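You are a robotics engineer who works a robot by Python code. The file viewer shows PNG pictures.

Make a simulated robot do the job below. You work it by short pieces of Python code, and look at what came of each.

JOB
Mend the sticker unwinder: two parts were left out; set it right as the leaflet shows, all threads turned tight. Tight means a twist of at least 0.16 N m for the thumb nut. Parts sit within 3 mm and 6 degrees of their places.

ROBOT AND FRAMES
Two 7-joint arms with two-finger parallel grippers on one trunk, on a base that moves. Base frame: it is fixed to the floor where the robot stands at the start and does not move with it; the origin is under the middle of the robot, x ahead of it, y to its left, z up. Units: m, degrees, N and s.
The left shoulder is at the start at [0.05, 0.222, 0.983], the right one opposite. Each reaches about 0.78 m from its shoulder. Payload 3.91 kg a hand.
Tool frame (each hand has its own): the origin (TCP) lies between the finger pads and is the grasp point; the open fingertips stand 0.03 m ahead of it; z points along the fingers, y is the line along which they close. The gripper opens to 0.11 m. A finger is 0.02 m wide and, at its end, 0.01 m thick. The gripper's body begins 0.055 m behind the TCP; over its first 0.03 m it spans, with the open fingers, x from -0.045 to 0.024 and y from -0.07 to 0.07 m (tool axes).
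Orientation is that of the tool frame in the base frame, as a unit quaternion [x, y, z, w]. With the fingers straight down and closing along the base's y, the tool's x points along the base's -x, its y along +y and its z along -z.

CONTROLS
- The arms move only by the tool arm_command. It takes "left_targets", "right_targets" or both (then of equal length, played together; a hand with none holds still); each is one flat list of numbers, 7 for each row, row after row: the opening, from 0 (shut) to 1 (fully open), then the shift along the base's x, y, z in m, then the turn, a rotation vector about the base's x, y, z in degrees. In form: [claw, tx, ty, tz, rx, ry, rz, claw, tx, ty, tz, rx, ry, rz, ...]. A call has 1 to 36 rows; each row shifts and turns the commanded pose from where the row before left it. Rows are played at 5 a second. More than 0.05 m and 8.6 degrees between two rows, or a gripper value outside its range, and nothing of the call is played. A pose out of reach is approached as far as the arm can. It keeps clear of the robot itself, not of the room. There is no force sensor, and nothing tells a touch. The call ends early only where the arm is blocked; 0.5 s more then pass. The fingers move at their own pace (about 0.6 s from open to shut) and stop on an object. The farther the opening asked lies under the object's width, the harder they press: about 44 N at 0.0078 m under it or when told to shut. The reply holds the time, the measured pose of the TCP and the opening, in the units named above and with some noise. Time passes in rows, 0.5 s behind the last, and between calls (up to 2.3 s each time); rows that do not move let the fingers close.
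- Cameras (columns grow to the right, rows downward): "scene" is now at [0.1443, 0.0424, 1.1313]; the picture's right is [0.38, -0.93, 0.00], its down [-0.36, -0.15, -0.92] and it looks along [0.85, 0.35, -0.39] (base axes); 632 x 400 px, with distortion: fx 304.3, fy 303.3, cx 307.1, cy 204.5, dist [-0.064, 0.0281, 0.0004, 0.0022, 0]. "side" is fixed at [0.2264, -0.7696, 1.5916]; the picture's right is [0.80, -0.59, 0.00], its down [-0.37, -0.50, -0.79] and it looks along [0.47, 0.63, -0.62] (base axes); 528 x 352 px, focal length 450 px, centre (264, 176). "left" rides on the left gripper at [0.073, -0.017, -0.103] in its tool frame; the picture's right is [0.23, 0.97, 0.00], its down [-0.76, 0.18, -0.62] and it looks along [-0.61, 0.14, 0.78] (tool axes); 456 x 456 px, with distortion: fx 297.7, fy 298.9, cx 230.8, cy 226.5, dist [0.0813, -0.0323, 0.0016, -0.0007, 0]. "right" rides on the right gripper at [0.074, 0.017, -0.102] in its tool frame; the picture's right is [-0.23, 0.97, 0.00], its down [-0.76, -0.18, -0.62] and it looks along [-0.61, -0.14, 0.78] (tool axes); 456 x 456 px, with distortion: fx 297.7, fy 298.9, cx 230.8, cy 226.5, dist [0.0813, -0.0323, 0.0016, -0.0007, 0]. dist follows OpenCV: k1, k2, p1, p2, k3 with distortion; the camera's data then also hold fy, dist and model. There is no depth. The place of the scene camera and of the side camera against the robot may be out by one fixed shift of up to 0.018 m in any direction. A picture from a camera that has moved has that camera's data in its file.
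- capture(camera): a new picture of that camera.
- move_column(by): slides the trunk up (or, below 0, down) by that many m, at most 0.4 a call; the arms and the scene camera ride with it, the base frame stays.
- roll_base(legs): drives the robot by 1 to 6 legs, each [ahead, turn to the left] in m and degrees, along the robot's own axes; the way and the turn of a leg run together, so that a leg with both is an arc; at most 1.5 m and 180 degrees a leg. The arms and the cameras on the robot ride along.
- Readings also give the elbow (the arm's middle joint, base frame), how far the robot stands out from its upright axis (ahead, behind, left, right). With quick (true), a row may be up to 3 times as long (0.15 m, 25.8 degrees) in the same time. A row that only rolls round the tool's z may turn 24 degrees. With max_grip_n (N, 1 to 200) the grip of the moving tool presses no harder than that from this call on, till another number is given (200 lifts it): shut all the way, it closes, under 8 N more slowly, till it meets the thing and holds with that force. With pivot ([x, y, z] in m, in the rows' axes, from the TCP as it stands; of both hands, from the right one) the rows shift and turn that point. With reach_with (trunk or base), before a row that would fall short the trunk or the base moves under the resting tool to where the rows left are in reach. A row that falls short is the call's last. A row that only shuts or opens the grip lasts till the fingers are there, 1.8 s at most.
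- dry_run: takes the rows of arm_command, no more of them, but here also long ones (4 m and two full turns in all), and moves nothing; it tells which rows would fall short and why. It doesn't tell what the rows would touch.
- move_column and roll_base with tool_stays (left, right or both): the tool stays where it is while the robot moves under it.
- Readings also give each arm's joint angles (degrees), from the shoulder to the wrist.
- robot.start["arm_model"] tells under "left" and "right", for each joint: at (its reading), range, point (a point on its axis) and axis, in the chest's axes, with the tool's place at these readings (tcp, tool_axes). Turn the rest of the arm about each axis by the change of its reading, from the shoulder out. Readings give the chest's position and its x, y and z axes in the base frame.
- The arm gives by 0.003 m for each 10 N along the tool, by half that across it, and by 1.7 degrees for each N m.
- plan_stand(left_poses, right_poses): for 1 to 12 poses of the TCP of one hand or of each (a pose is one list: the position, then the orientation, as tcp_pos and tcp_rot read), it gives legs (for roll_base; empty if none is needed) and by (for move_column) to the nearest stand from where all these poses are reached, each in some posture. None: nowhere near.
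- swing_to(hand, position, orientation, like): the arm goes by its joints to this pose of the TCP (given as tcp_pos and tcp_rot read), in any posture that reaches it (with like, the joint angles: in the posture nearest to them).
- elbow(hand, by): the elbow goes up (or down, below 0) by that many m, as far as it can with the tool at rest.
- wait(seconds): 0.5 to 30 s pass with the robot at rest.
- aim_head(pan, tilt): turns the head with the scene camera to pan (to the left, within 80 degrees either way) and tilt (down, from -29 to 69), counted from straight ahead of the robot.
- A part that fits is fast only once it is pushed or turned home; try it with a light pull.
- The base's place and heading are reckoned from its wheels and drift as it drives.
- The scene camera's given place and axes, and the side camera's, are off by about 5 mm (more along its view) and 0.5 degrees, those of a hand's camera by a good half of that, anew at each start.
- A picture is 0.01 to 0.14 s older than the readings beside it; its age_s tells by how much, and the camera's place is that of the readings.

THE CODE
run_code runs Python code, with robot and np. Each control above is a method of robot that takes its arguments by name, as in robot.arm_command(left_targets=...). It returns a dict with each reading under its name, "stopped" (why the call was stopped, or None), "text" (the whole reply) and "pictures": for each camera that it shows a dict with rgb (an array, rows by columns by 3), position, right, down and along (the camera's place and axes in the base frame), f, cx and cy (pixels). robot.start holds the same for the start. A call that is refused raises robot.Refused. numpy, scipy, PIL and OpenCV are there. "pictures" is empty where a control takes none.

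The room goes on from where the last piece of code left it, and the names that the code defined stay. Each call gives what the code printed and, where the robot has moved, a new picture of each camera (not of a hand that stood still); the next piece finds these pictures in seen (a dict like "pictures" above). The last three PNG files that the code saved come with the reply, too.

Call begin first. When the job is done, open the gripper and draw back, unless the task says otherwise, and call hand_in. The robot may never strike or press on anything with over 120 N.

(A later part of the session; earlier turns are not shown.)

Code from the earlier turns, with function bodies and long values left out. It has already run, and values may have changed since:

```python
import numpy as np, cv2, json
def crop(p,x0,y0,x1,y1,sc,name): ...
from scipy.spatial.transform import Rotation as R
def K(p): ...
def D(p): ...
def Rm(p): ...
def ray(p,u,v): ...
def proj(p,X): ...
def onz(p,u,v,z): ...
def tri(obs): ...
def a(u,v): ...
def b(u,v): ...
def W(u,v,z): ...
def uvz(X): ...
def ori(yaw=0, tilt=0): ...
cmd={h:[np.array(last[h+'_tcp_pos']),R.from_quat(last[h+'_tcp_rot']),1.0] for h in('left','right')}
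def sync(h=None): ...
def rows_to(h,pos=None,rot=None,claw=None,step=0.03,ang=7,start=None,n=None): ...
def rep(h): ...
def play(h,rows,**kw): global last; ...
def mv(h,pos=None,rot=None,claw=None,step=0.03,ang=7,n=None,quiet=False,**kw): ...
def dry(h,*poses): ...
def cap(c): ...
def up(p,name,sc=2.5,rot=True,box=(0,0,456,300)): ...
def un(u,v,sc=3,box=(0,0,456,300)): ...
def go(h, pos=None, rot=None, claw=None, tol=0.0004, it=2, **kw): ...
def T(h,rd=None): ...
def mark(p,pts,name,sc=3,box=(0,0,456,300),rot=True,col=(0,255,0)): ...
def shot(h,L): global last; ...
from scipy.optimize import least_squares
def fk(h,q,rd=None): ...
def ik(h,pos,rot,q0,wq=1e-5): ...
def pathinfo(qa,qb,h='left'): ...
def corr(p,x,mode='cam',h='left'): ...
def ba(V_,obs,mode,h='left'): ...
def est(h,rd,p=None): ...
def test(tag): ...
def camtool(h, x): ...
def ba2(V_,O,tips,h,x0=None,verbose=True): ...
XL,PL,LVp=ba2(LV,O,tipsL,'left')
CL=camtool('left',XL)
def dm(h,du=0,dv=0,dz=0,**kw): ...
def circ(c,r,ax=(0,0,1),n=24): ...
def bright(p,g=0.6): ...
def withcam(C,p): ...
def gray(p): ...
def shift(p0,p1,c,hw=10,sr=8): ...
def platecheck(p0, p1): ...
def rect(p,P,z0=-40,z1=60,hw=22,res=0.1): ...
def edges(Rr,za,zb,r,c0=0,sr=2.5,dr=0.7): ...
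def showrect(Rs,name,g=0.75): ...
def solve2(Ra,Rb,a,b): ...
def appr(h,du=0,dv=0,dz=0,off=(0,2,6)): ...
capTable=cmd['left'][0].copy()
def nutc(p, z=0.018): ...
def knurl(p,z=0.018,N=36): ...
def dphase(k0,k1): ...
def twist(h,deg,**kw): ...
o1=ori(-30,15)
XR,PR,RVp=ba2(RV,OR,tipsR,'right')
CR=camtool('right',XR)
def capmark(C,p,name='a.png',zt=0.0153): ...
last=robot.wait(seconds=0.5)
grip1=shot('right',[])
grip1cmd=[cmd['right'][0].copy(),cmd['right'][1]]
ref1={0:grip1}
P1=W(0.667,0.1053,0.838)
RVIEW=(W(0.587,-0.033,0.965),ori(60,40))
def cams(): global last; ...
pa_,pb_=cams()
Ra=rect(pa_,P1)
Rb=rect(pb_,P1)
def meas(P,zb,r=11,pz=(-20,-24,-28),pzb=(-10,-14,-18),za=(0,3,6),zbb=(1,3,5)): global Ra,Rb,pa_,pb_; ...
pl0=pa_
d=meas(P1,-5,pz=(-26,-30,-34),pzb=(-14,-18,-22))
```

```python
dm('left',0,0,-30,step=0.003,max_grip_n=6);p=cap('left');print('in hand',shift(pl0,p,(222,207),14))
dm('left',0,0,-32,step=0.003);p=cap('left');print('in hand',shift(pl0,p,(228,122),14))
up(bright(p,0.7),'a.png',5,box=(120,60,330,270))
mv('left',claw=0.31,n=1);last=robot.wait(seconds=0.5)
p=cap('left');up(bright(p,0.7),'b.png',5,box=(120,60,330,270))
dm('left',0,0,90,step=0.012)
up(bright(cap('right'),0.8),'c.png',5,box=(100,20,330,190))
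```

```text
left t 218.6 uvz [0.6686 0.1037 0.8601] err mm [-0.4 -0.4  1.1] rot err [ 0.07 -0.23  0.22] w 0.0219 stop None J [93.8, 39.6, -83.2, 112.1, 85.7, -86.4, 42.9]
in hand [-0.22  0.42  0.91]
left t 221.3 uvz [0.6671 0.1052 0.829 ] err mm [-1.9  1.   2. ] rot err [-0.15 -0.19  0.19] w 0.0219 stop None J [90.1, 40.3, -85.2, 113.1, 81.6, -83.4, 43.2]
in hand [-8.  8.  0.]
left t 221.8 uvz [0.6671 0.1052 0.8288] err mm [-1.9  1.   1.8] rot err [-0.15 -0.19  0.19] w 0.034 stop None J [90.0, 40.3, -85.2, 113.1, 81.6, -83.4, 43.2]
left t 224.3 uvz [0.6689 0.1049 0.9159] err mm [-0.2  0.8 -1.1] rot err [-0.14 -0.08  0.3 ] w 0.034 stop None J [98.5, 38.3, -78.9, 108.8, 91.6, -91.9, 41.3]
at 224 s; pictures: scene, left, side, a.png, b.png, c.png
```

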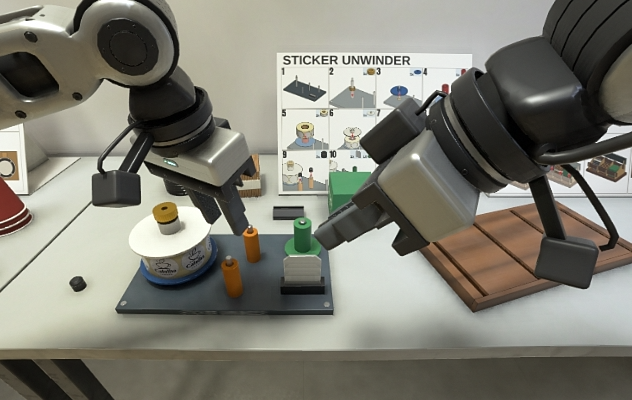

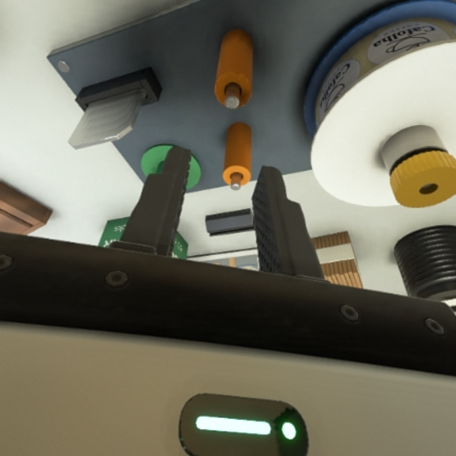

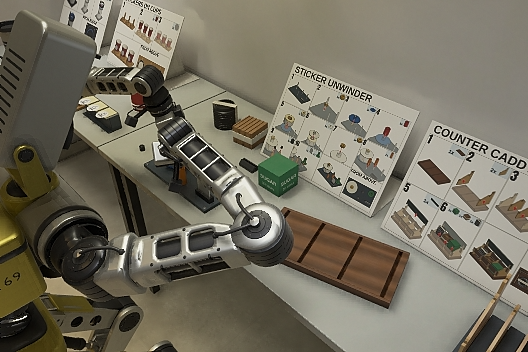

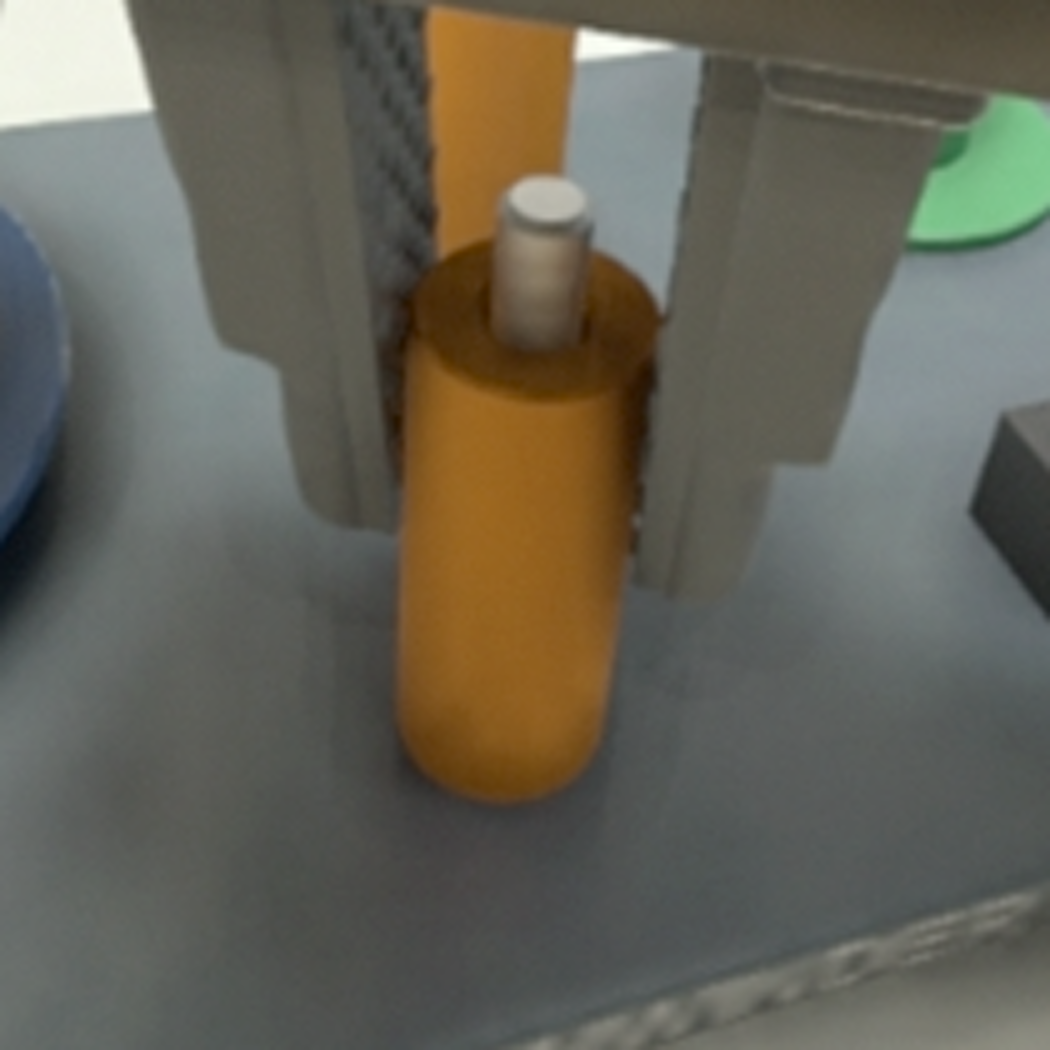

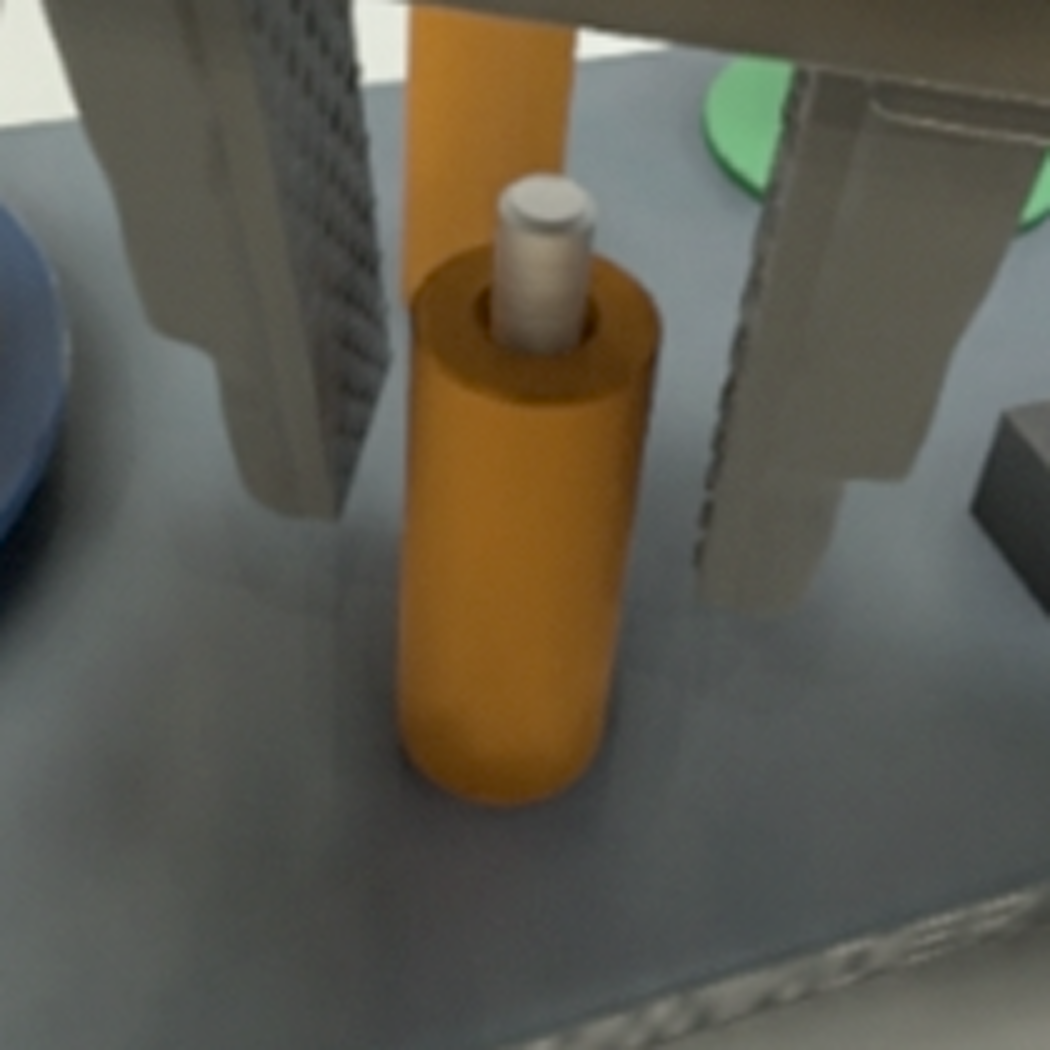

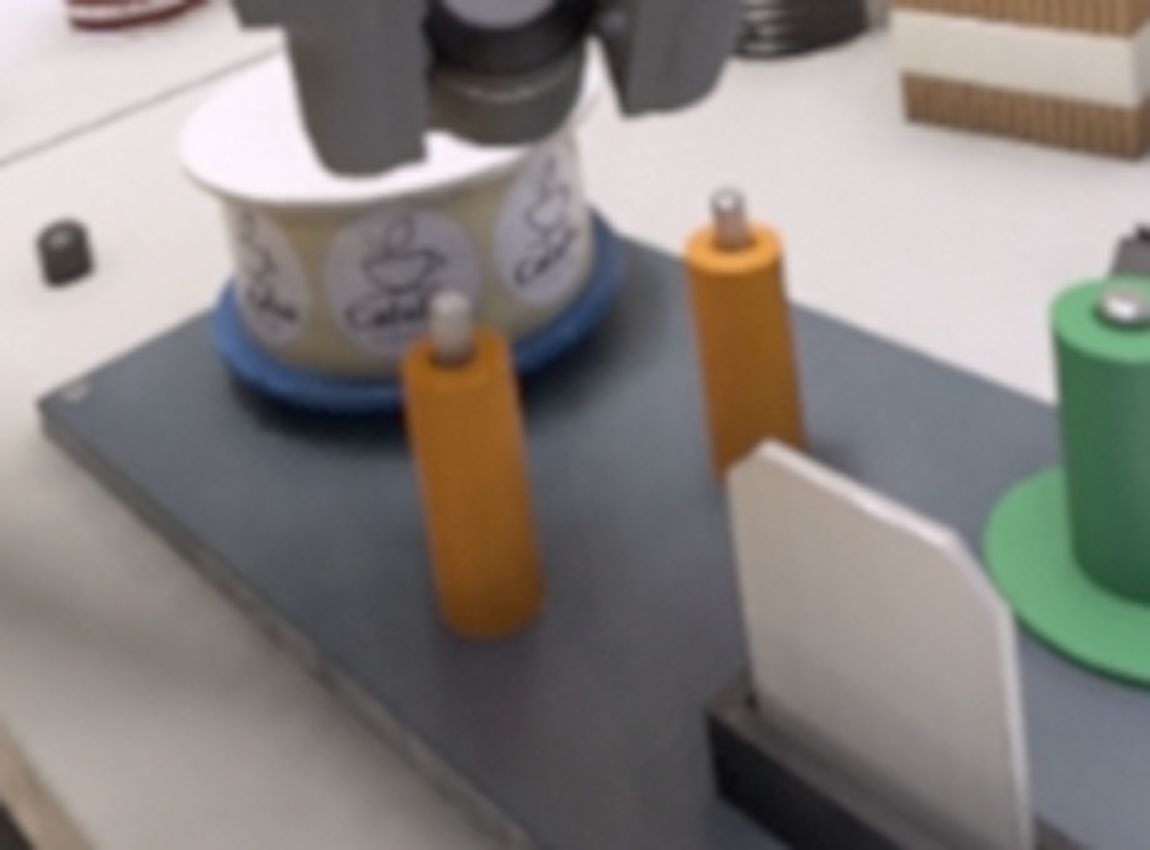

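```python
mv('left',W(0.575,0.238,0.95),ori(-55,45),claw=0.6)
mv('right',W(0.667,0.08,0.96),ori(0,0))
mv('right',grip1cmd[0]+W(0,0,0.04),grip1cmd[1],step=0.015)
mv('right',grip1cmd[0]+W(0,0,0.018),grip1cmd[1],step=0.006)
def cams():
    global last
    last=robot.wait(seconds=0.5)
    return corr(cap('right'),XR,'cam','right'),corr(cap('left'),XL,'cam')
pa_,pb_=cams();Ra=rect(pa_,P1);Rb=rect(pb_,P1);showrect([Ra,Rb,rect(cap('scene'),P1)],'a.png',0.6)
for Rr in(Ra,Rb):
    print(uvz(Rr['e']),'post',[edges(Rr,z-3,z,4,sr=3.5) for z in(-2,-5,-8)],'roller',[edges(Rr,z,z+5,11,sr=3.5) for z in(-25,-32,-39)],'cap',[edges(Rr,z,z+3,9,sr=3.5) for z in(8,11,14)])
```

```text
left t 226.0 uvz [0.5745 0.2367 0.9507] err mm [-0.5 -1.3  0.7] rot err [-0.48 -0.32  0.36] w 0.0659 stop None J [87.2, 93.3, -63.2, 133.1, 117.0, -62.6, -13.1]
right t 228.7 uvz [0.6671 0.0813 0.9623] err mm [0.1 1.3 2.3] rot err [-0.34 -0.02 -0.13] w 0.0173 stop None J [116.8, -5.1, -95.1, 63.1, -62.9, 95.8, -111.7]
right t 230.1 uvz [0.6663 0.1047 0.9026] err mm [ 0.5 -1.9  0.3] rot err [-0.22 -0.13  0.1 ] w 0.0173 stop None J [111.2, -8.5, -98.0, 63.9, -66.5, 89.7, -109.2]
right t 231.4 uvz [0.6657 0.1053 0.882 ] err mm [-0.1 -1.3  1.7] rot err [-0.22 -0.13  0.1 ] w 0.0173 stop None J [110.1, -8.4, -100.3, 65.6, -66.6, 86.8, -108.6]
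[-0.2577 -0.9662  0.    ] post [(0.8, 4.7), (0.6, 4.7), (-1.1, 4.0)] roller [(-1.35, 11.55), (-1.25, 11.35), (-1.2, 11.4)] cap [(1.8, 9.7), (0.5, 9.1), (-0.63, 8.3)]
[-0.7908 -0.6121  0.    ] post [(0.2, 3.7), (0.95, 4.25), (0.65, 4.05)] roller [(0.7, 11.2), (0.8, 11.2), (0.9, 11.2)] cap [(1.05, 8.75), (0.6, 9.3), (-3.5, 8.3)]
at 232 s; pictures: scene, right, left, side, a.png
```

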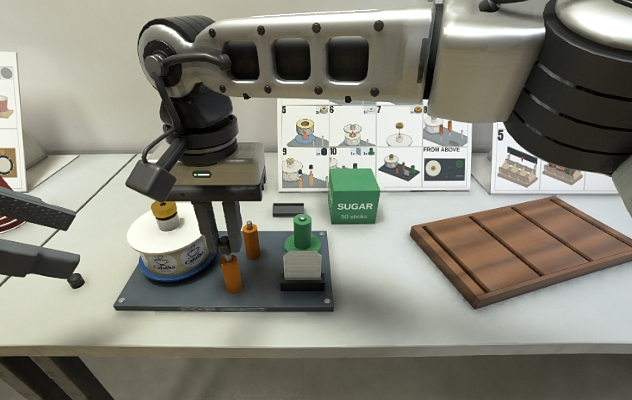

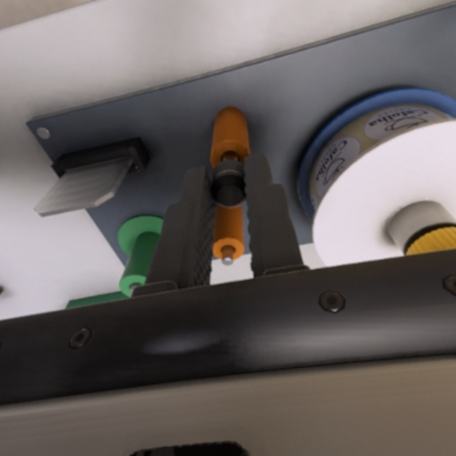

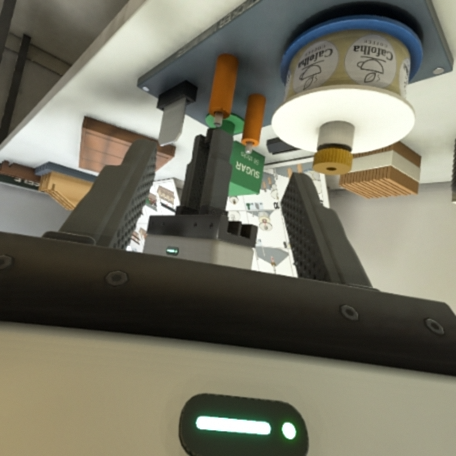

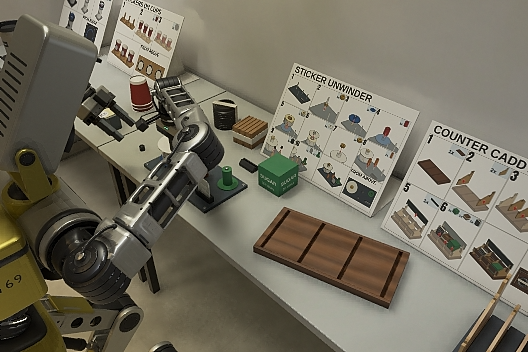

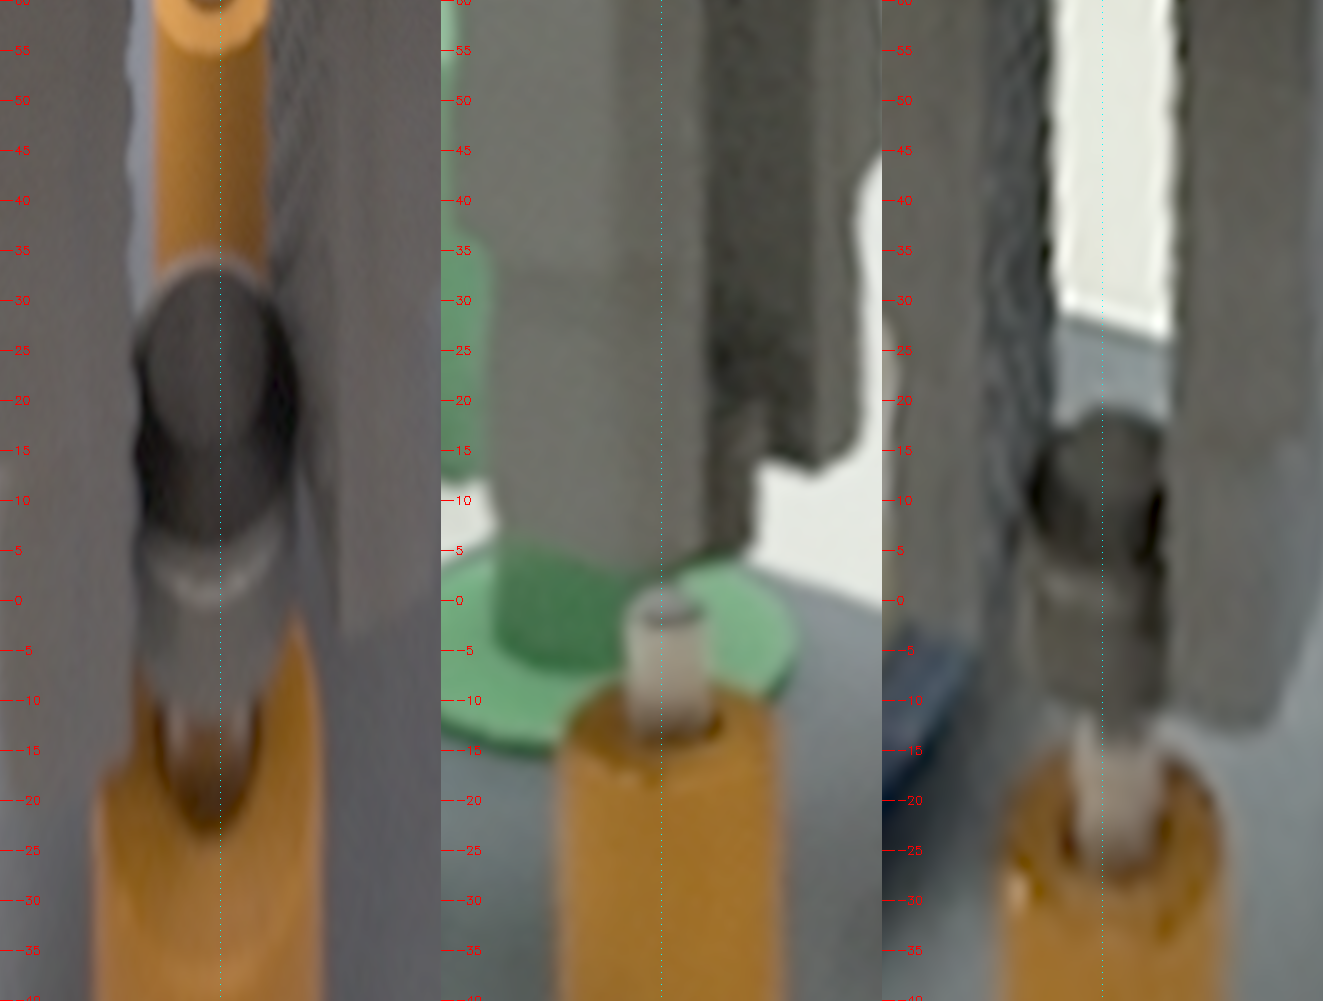

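```python
def relpose(C,pref,p,feats,zc,tag=''):
    # feats: (u,v,hw,height below cap top in ref, m). returns tool offset vs ref in mm (u,v,z) at the cap's mouth
    X=[];uv=[]
    for u,v,hw,dz in feats:
        sh=shift(pref,p,(u,v),hw,20)
        if sh[2]>0.85: X.append(onz(C,u,v,dz));uv.append(np.array([round(u),round(v)])+sh[:2]+(np.array([u,v])-np.round([u,v])))
    X=np.array(X);uv=np.array(uv);M=np.array([0,0,zc])
    def f(x): return np.r_[((proj(C,R.from_rotvec(x[3:]).inv().apply(X-M-x[:3])+M)-uv)/0.15).ravel(),x[3:]/np.radians(0.15)]
    so=least_squares(f,np.zeros(6),x_scale=1e-3);t=so.x[:3]*1000
    out=np.array([-t[0],t[1],-t[2]]).round(2);print(tag,'offset uvz mm',out,'rot',np.degrees(so.x[3:]).round(2),'n',len(X),'rms',np.sqrt(np.mean(so.fun**2)).round(1));return out
zt=0.8734 # TCP height of ref1[10]
up(bright(ref1[10],0.8),'b.png',2,rot=False)
F1=[(38,137,9,zt-0.772),(139,146,9,zt-0.783),(227,264,8,zt-0.838),(35,217,9,zt-0.828),(395,127,14,zt-0.80),(340,168,12,zt-0.80),(52,170,8,zt-0.783)]
for k in (0,4,6,8,12,14): relpose(CR,ref1[10],ref1[k],F1,0.033,k)
o=relpose(CR,ref1[10],pa_,F1,0.033,'now')
```

```text
0 offset uvz mm [  1.13  -1.31 -11.95] rot [0.25 0.09 0.38] n 4 rms 1.6
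4 offset uvz mm [ 0.24 -0.26 -5.62] rot [ 0.06  0.11 -0.05] n 7 rms 1.9
6 offset uvz mm [ 0.02  0.06 -4.52] rot [ 0.16 -0.01 -0.05] n 7 rms 1.7
8 offset uvz mm [-0.01  0.07 -2.31] rot [0.09 0.11 0.01] n 7 rms 1.5
12 offset uvz mm [-0.06  0.99  2.22] rot [-0.05 -0.05 -0.02] n 7 rms 0.7
14 offset uvz mm [0.14 0.98 4.38] rot [-0.11  0.13 -0.01] n 7 rms 1.1
now offset uvz mm [-0.87 -0.12  8.93] rot [-0.19 -0.12 -0.1 ] n 7 rms 1.6
at 232 s; pictures: b.png
```

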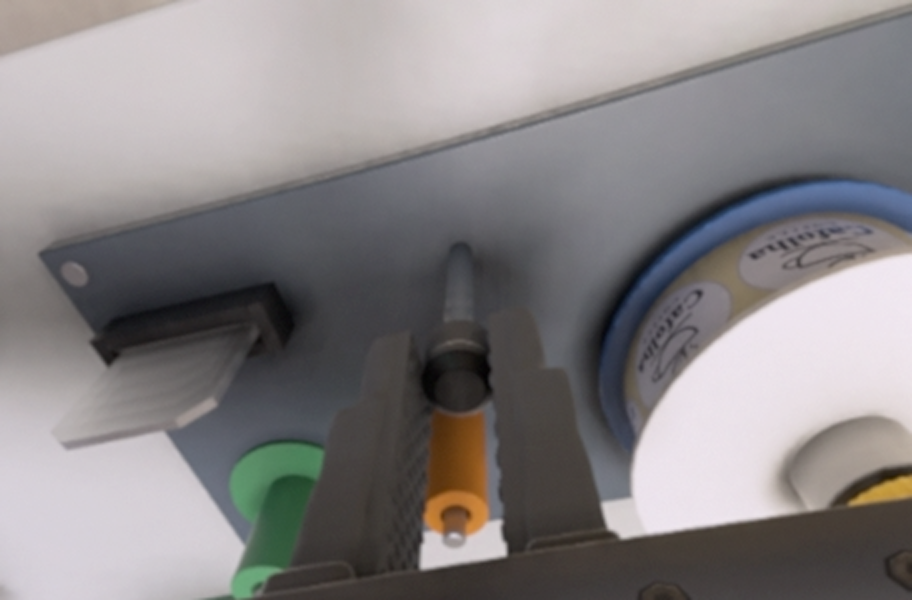

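```python
def chk1(tag=''):
    global last,pa_
    last=robot.wait(seconds=0.5);pa_=cap('right');o=relpose(CR,ref1[10],pa_,F1,0.033,tag);print('   cap in hand',shift(ref1[10],pa_,(229,190),12));return o
dm('right',0.6,0.1,-5.5,n=3);o=chk1()
if np.hypot(o[0],o[1])>0.7:
    dm('right',-0.6*o[0],-0.6*o[1],-1,n=1);o=chk1()
dm('right',-0.5*o[0],-0.5*o[1],-(o[2]+0.5),n=3);o=chk1()
pa_,pb_=cams();Ra=rect(pa_,P1);Rb=rect(pb_,P1);showrect([Ra,Rb,rect(cap('scene'),P1)],'a.png',0.6)
```

```text
right t 232.8 uvz [0.6645 0.1058 0.8749] err mm [-1.9 -0.8  0.1] rot err [-0.22 -0.13  0.1 ] w 0.0173 stop None J [109.4, -8.5, -100.7, 65.8, -67.0, 86.2, -108.4]
 offset uvz mm [-1.19  0.93  2.41] rot [-0.2  -0.27 -0.19] n 7 rms 1.0
   cap in hand [-0.08 -0.18  0.98]
right t 233.8 uvz [0.6653 0.106  0.8746] err mm [-1.8 -0.1  0.8] rot err [-0.11 -0.12  0.1 ] w 0.0173 stop None J [109.3, -8.4, -100.7, 65.8, -67.1, 86.1, -108.6]
 offset uvz mm [-0.05  0.02  1.12] rot [-0.11 -0.2  -0.13] n 7 rms 0.7
   cap in hand [-0.08 -0.22  0.98]
right t 235.4 uvz [0.6675 0.1052 0.8732] err mm [ 0.4 -0.9  1. ] rot err [-0.22 -0.13 -0.02] w 0.0173 stop None J [109.2, -8.6, -100.8, 65.3, -67.2, 86.2, -108.8]
 offset uvz mm [0.55 0.81 0.64] rot [-0.12 -0.13 -0.15] n 7 rms 0.7
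   cap in hand [-0.07 -0.24  0.98]
at 236 s; pictures: scene, right, side, a.png
```

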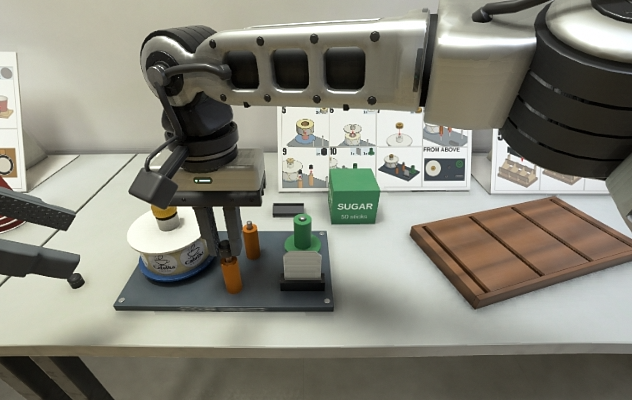

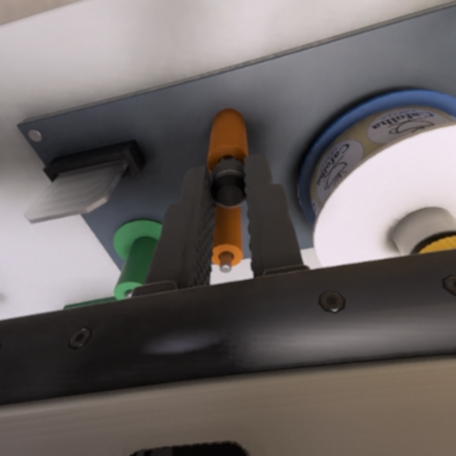

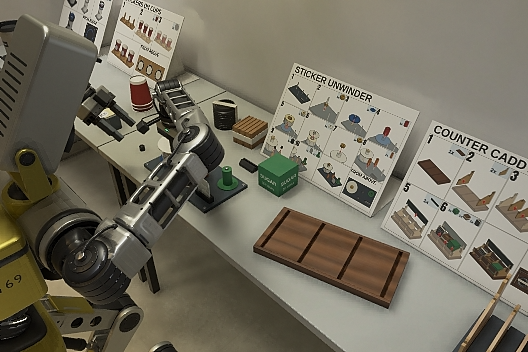

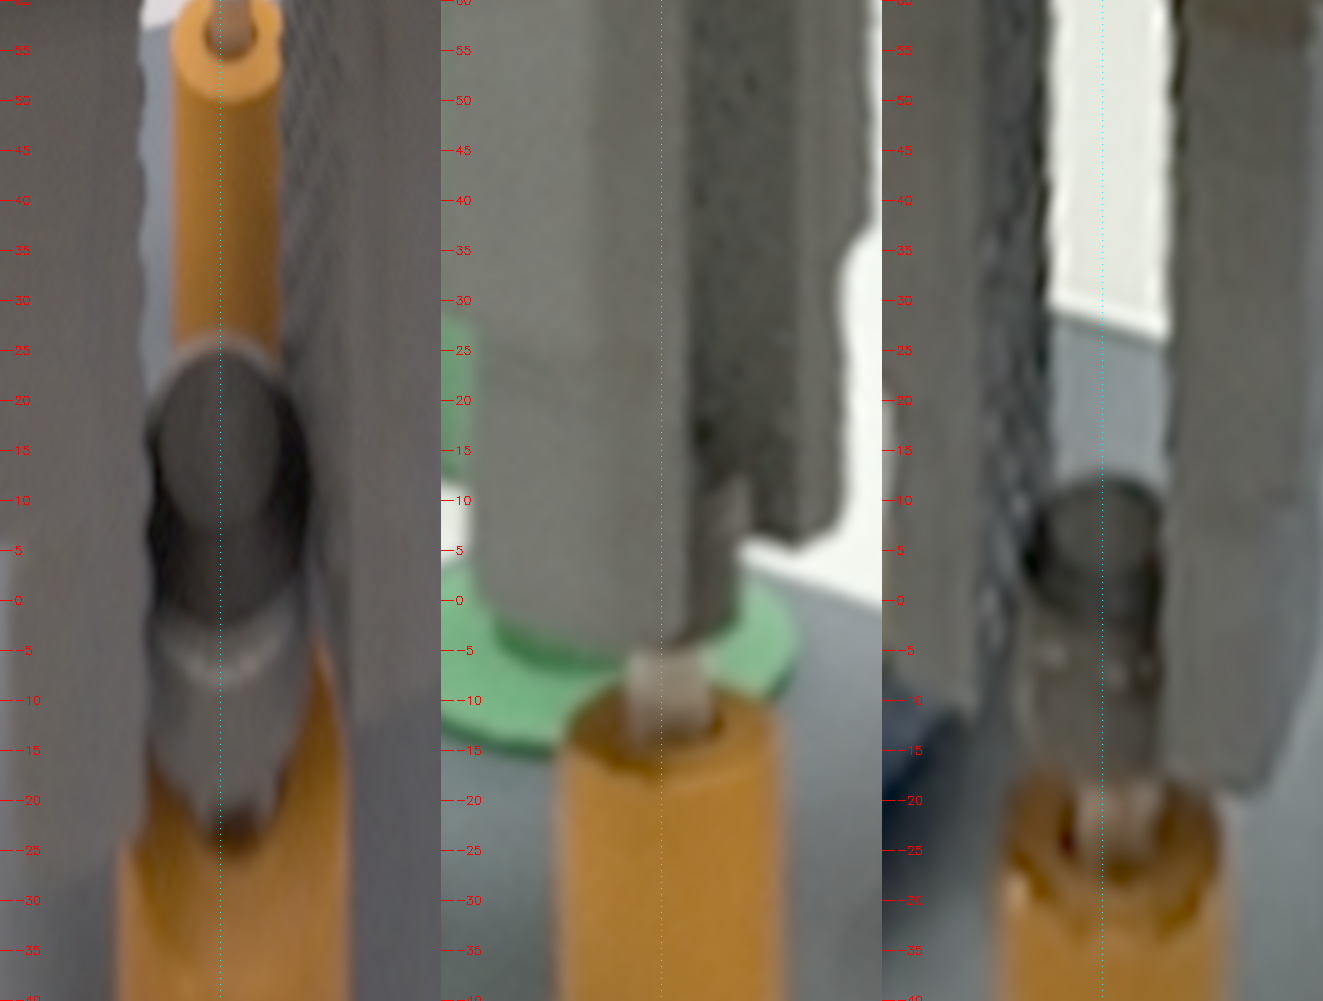

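```python
dm('right',-0.5,-0.6,-2,n=2);o=chk1()
dm('right',0,0,-2,n=2);o=chk1()
pa_,pb_=cams();Ra=rect(pa_,P1);Rb=rect(pb_,P1);showrect([Ra,Rb,rect(cap('scene'),P1)],'a.png',0.6)
```

```text
right t 237.0 uvz [0.6666 0.104  0.8715] err mm [ 0.  -1.5  1.3] rot err [-0.22 -0.13  0.1 ] w 0.0173 stop None J [109.0, -8.3, -100.9, 66.0, -67.3, 85.9, -108.5]
 offset uvz mm [ 0.07 -0.25 -1.7 ] rot [-0.08 -0.28 -0.17] n 7 rms 1.1
   cap in hand [-0.02 -0.18  0.99]
right t 238.4 uvz [0.6658 0.1066 0.8702] err mm [-0.8  1.1  2. ] rot err [-0.21 -0.24 -0.02] w 0.0173 stop None J [108.9, -8.2, -101.0, 66.4, -67.5, 85.6, -108.1]
 offset uvz mm [-0.56 -0.28 -3.37] rot [-0.09 -0.27 -0.19] n 7 rms 1.9
   cap in hand [-0.07 -0.17  0.98]
at 239 s; pictures: scene, right, side, a.png
```

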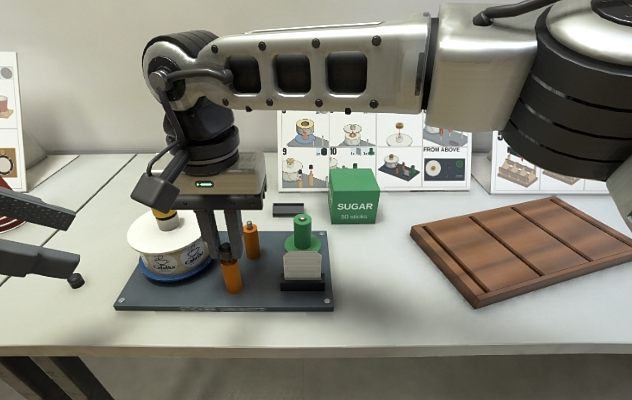

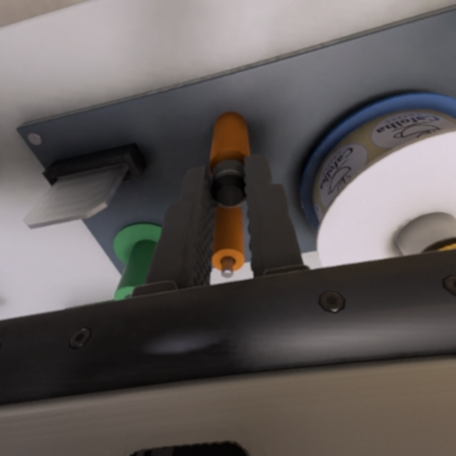

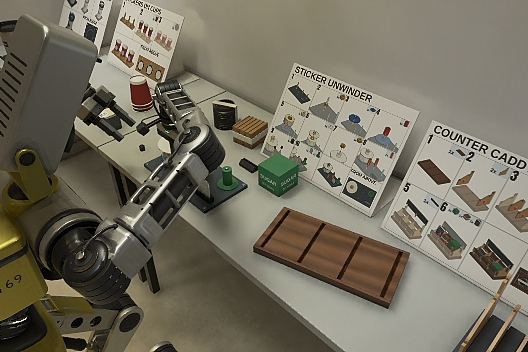

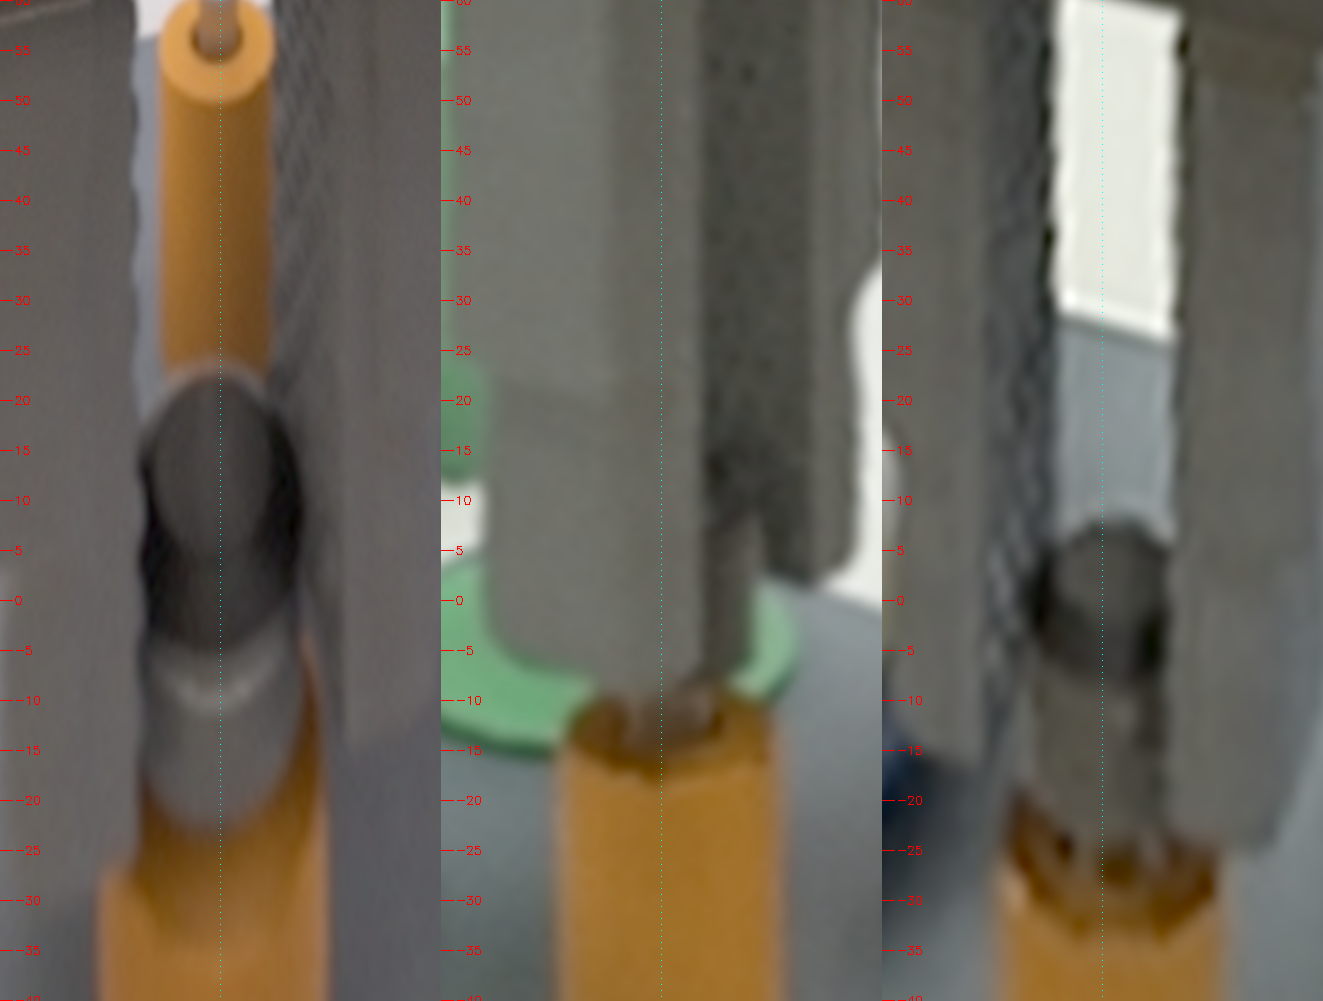

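```python
z0=0.8641
F10=[(32,144,9,z0-0.772),(137,152,9,z0-0.783),(24,235,9,z0-0.828),(400,135,14,z0-0.80),(346,177,12,z0-0.80),(45,178,8,z0-0.783)]
def chk10(tag=''):
    global last,pa_
    last=robot.wait(seconds=0.5);pa_=cap('right');o=relpose(CR,grip1,pa_,F10,0.033,tag);print('   cap in hand',shift(grip1,pa_,(229,190),12),'cmd dz',round((cmd['right'][0][2]-grip1cmd[0][2])*1000,1));return o
for i in range(6):
    dm('right',0,0,-2,n=2,quiet=True);o=chk10(i)
pa_,pb_=cams();Ra=rect(pa_,P1);Rb=rect(pb_,P1);showrect([Ra,Rb,rect(cap('scene'),P1)],'a.png',0.6)
```

```text
0 offset uvz mm [-0.33  0.13  4.15] rot [-0.2  -0.26 -0.19] n 6 rms 1.0
   cap in hand [-0.11 -0.2   0.99] cmd dz 3.9
1 offset uvz mm [-0.11  0.09  2.15] rot [-0.25 -0.18 -0.24] n 6 rms 0.9
   cap in hand [-0.08 -0.07  0.99] cmd dz 1.9
2 offset uvz mm [-0.33  0.14 -0.3 ] rot [-0.01 -0.3  -0.14] n 6 rms 1.0
   cap in hand [-0.1   0.    0.99] cmd dz -0.1
3 offset uvz mm [-0.19  0.46 -0.5 ] rot [-0.05 -0.32 -0.14] n 6 rms 0.9
   cap in hand [-0.05 -0.06  0.99] cmd dz -2.1
4 offset uvz mm [ 0.05  0.53 -0.71] rot [-0.14 -0.3  -0.1 ] n 6 rms 1.2
   cap in hand [-0.05 -0.06  0.99] cmd dz -4.1
5 offset uvz mm [ 0.11  0.44 -0.65] rot [-0.17 -0.24 -0.09] n 6 rms 0.9
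   cap in hand [-0.1   0.01  0.99] cmd dz -6.1
at 247 s; pictures: scene, right, side, a.png
```

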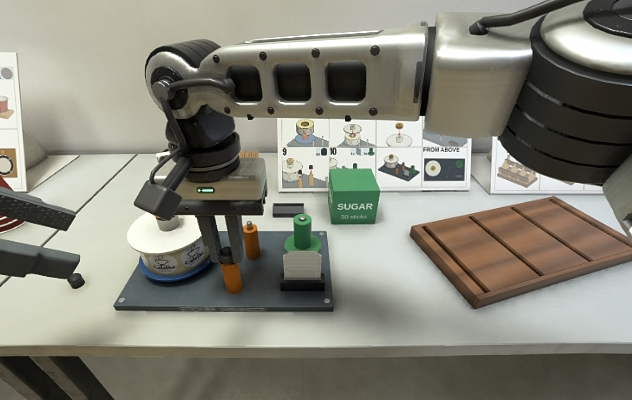

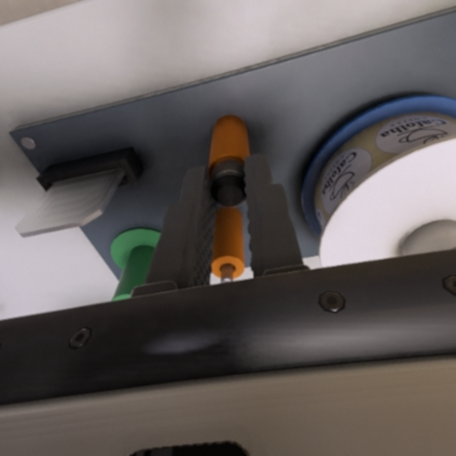

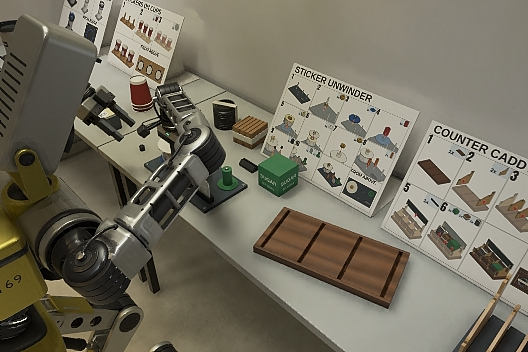

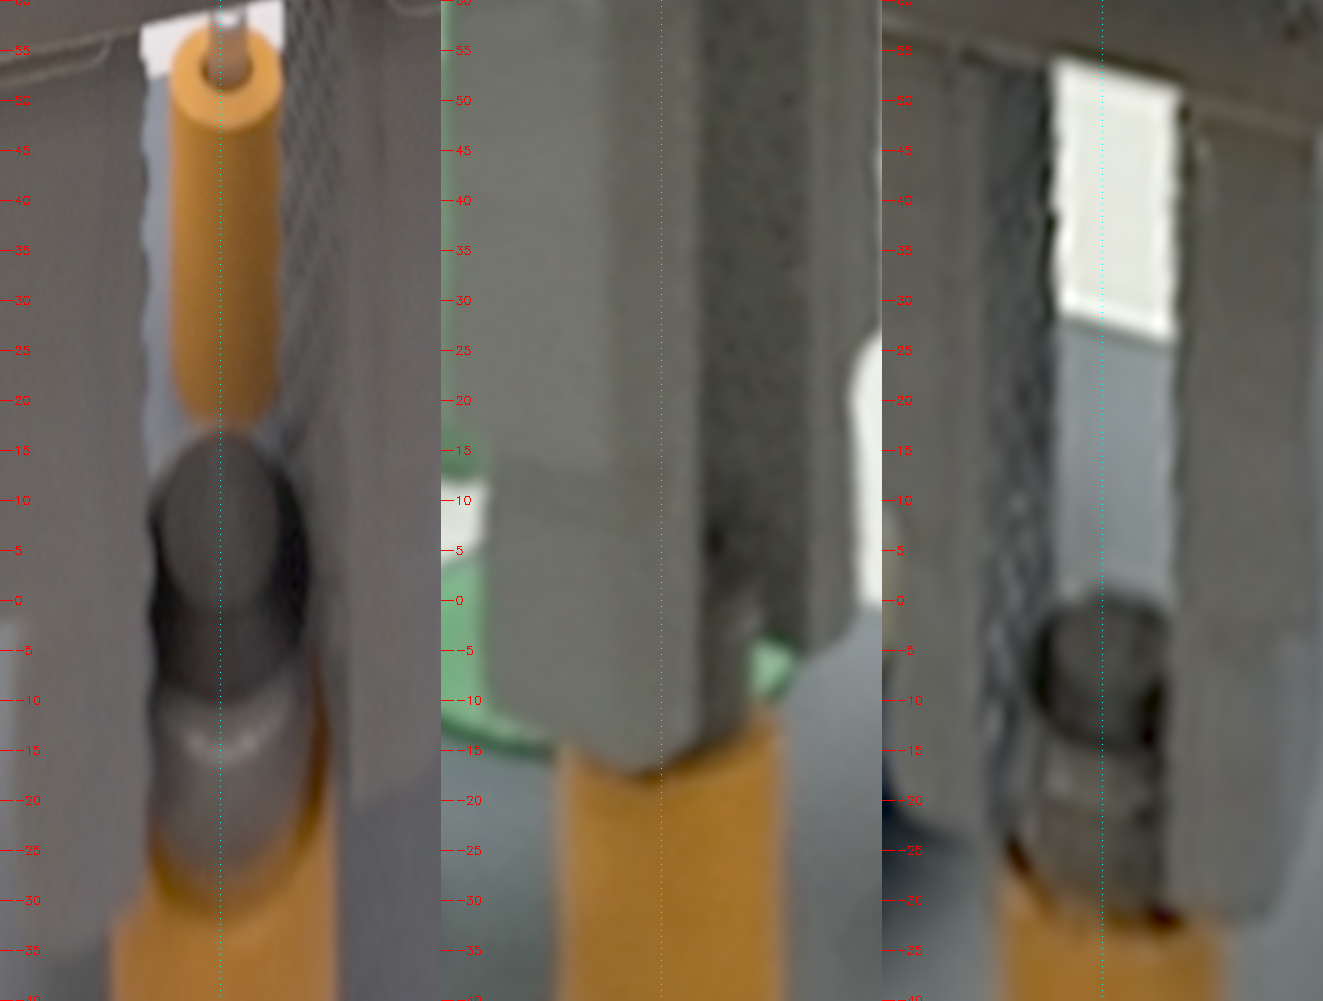

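```python
dm('right',0,0,6.1,n=3,quiet=True);o=chk10('0')
dm('right',0,0,1,n=2,quiet=True);o=chk10('+1')
dm('right',0,0,0.8,n=2,quiet=True);o=chk10('+1.8')
```

```text
0 offset uvz mm [-0.01  0.05 -0.1 ] rot [-0.26 -0.32 -0.16] n 6 rms 1.3
   cap in hand [-0.06 -0.05  0.99] cmd dz -0.0
+1 offset uvz mm [-0.04  0.03 -0.09] rot [-0.27 -0.32 -0.17] n 6 rms 1.2
   cap in hand [-0.11 -0.07  0.99] cmd dz 1.0
+1.8 offset uvz mm [-0.02  0.07 -0.1 ] rot [-0.25 -0.32 -0.16] n 6 rms 1.2
   cap in hand [-0.11 -0.03  0.99] cmd dz 1.8
at 250 s; pictures: scene, side
```

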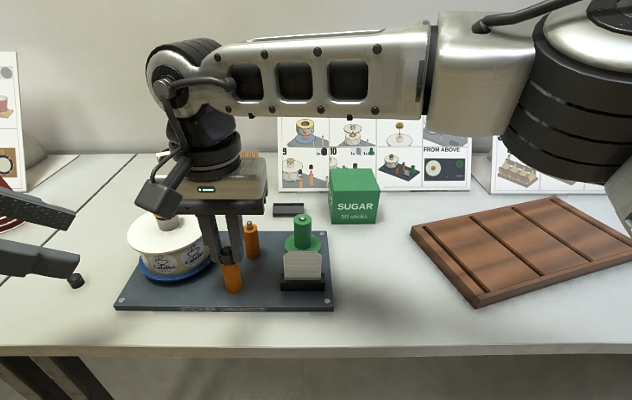

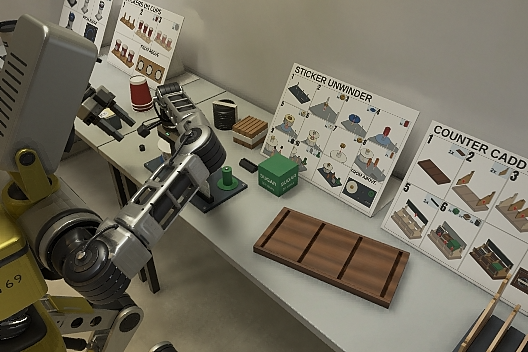

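```python
dm('right',0,0,-7.5,n=4,quiet=True);dm('right',0,0,5.2,n=3,quiet=True);o=chk10('end')
mv('right',claw=0.27,n=1);last=robot.wait(seconds=0.5)
p=cap('right');capmark(CR,p,'c.png')
dm('right',0,0,60,step=0.01)
mv('right',W(0.66,-0.10,0.97),ori(20,15))
mv('left',W(0.66,0.34,0.95),ori(0,0),claw=0.28)
mv('left',capTable+W(0,0,0.04),ori(0,0),step=0.02)
mv('left',capTable+W(0,0,0.012),ori(0,0),step=0.008)
p=shot('left',[]);capmark(CL,p,'a.png',zt=0.0153+0.0112)
```

```text
end offset uvz mm [ 0.08  0.16 -0.04] rot [-0.11 -0.18 -0.08] n 6 rms 0.8
   cap in hand [-0.04 -0.11  0.99] cmd dz -0.5
right t 253.1 uvz [0.6652 0.1044 0.8628] err mm [-1.4 -1.1  1. ] rot err [-0.1  -0.24 -0.02] w 0.0303 stop None J [108.1, -7.9, -101.3, 67.0, -68.3, 84.9, -107.8]
right t 255.4 uvz [0.6655 0.1062 0.925 ] err mm [-1.1  0.7  3.2] rot err [-0.1  -0.24 -0.02] w 0.0303 stop None J [113.2, -8.7, -96.8, 62.2, -65.1, 91.9, -110.1]
right t 257.4 uvz [ 0.6594 -0.1004  0.9716] err mm [-0.6 -0.4  1.6] rot err [-0.06  0.08  0.06] w 0.0303 stop None J [121.0, 35.2, -94.5, 104.6, -73.5, 86.9, -130.4]
left t 259.9 uvz [0.6624 0.3407 0.9488] err mm [ 2.4  0.7 -1.2] rot err [-0.11 -0.12  0.32] w 0.0299 stop None J [99.8, 61.5, -73.3, 94.1, 97.1, -114.7, 35.3]
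left t 261.7 uvz [0.6766 0.347  0.8303] err mm [-3.4 -3.  -2.9] rot err [-0.1  -0.24  0.21] w 0.0299 stop None J [90.8, 65.3, -84.4, 97.4, 91.1, -96.0, 32.4]
left t 263.0 uvz [0.6784 0.3501 0.8055] err mm [-1.6  0.1  0.3] rot err [ 0.02 -0.23  0.32] w 0.0299 stop None J [87.6, 65.5, -85.3, 97.2, 89.3, -92.5, 31.8]
at 263 s; pictures: scene, right, left, side, c.png, a.png
```

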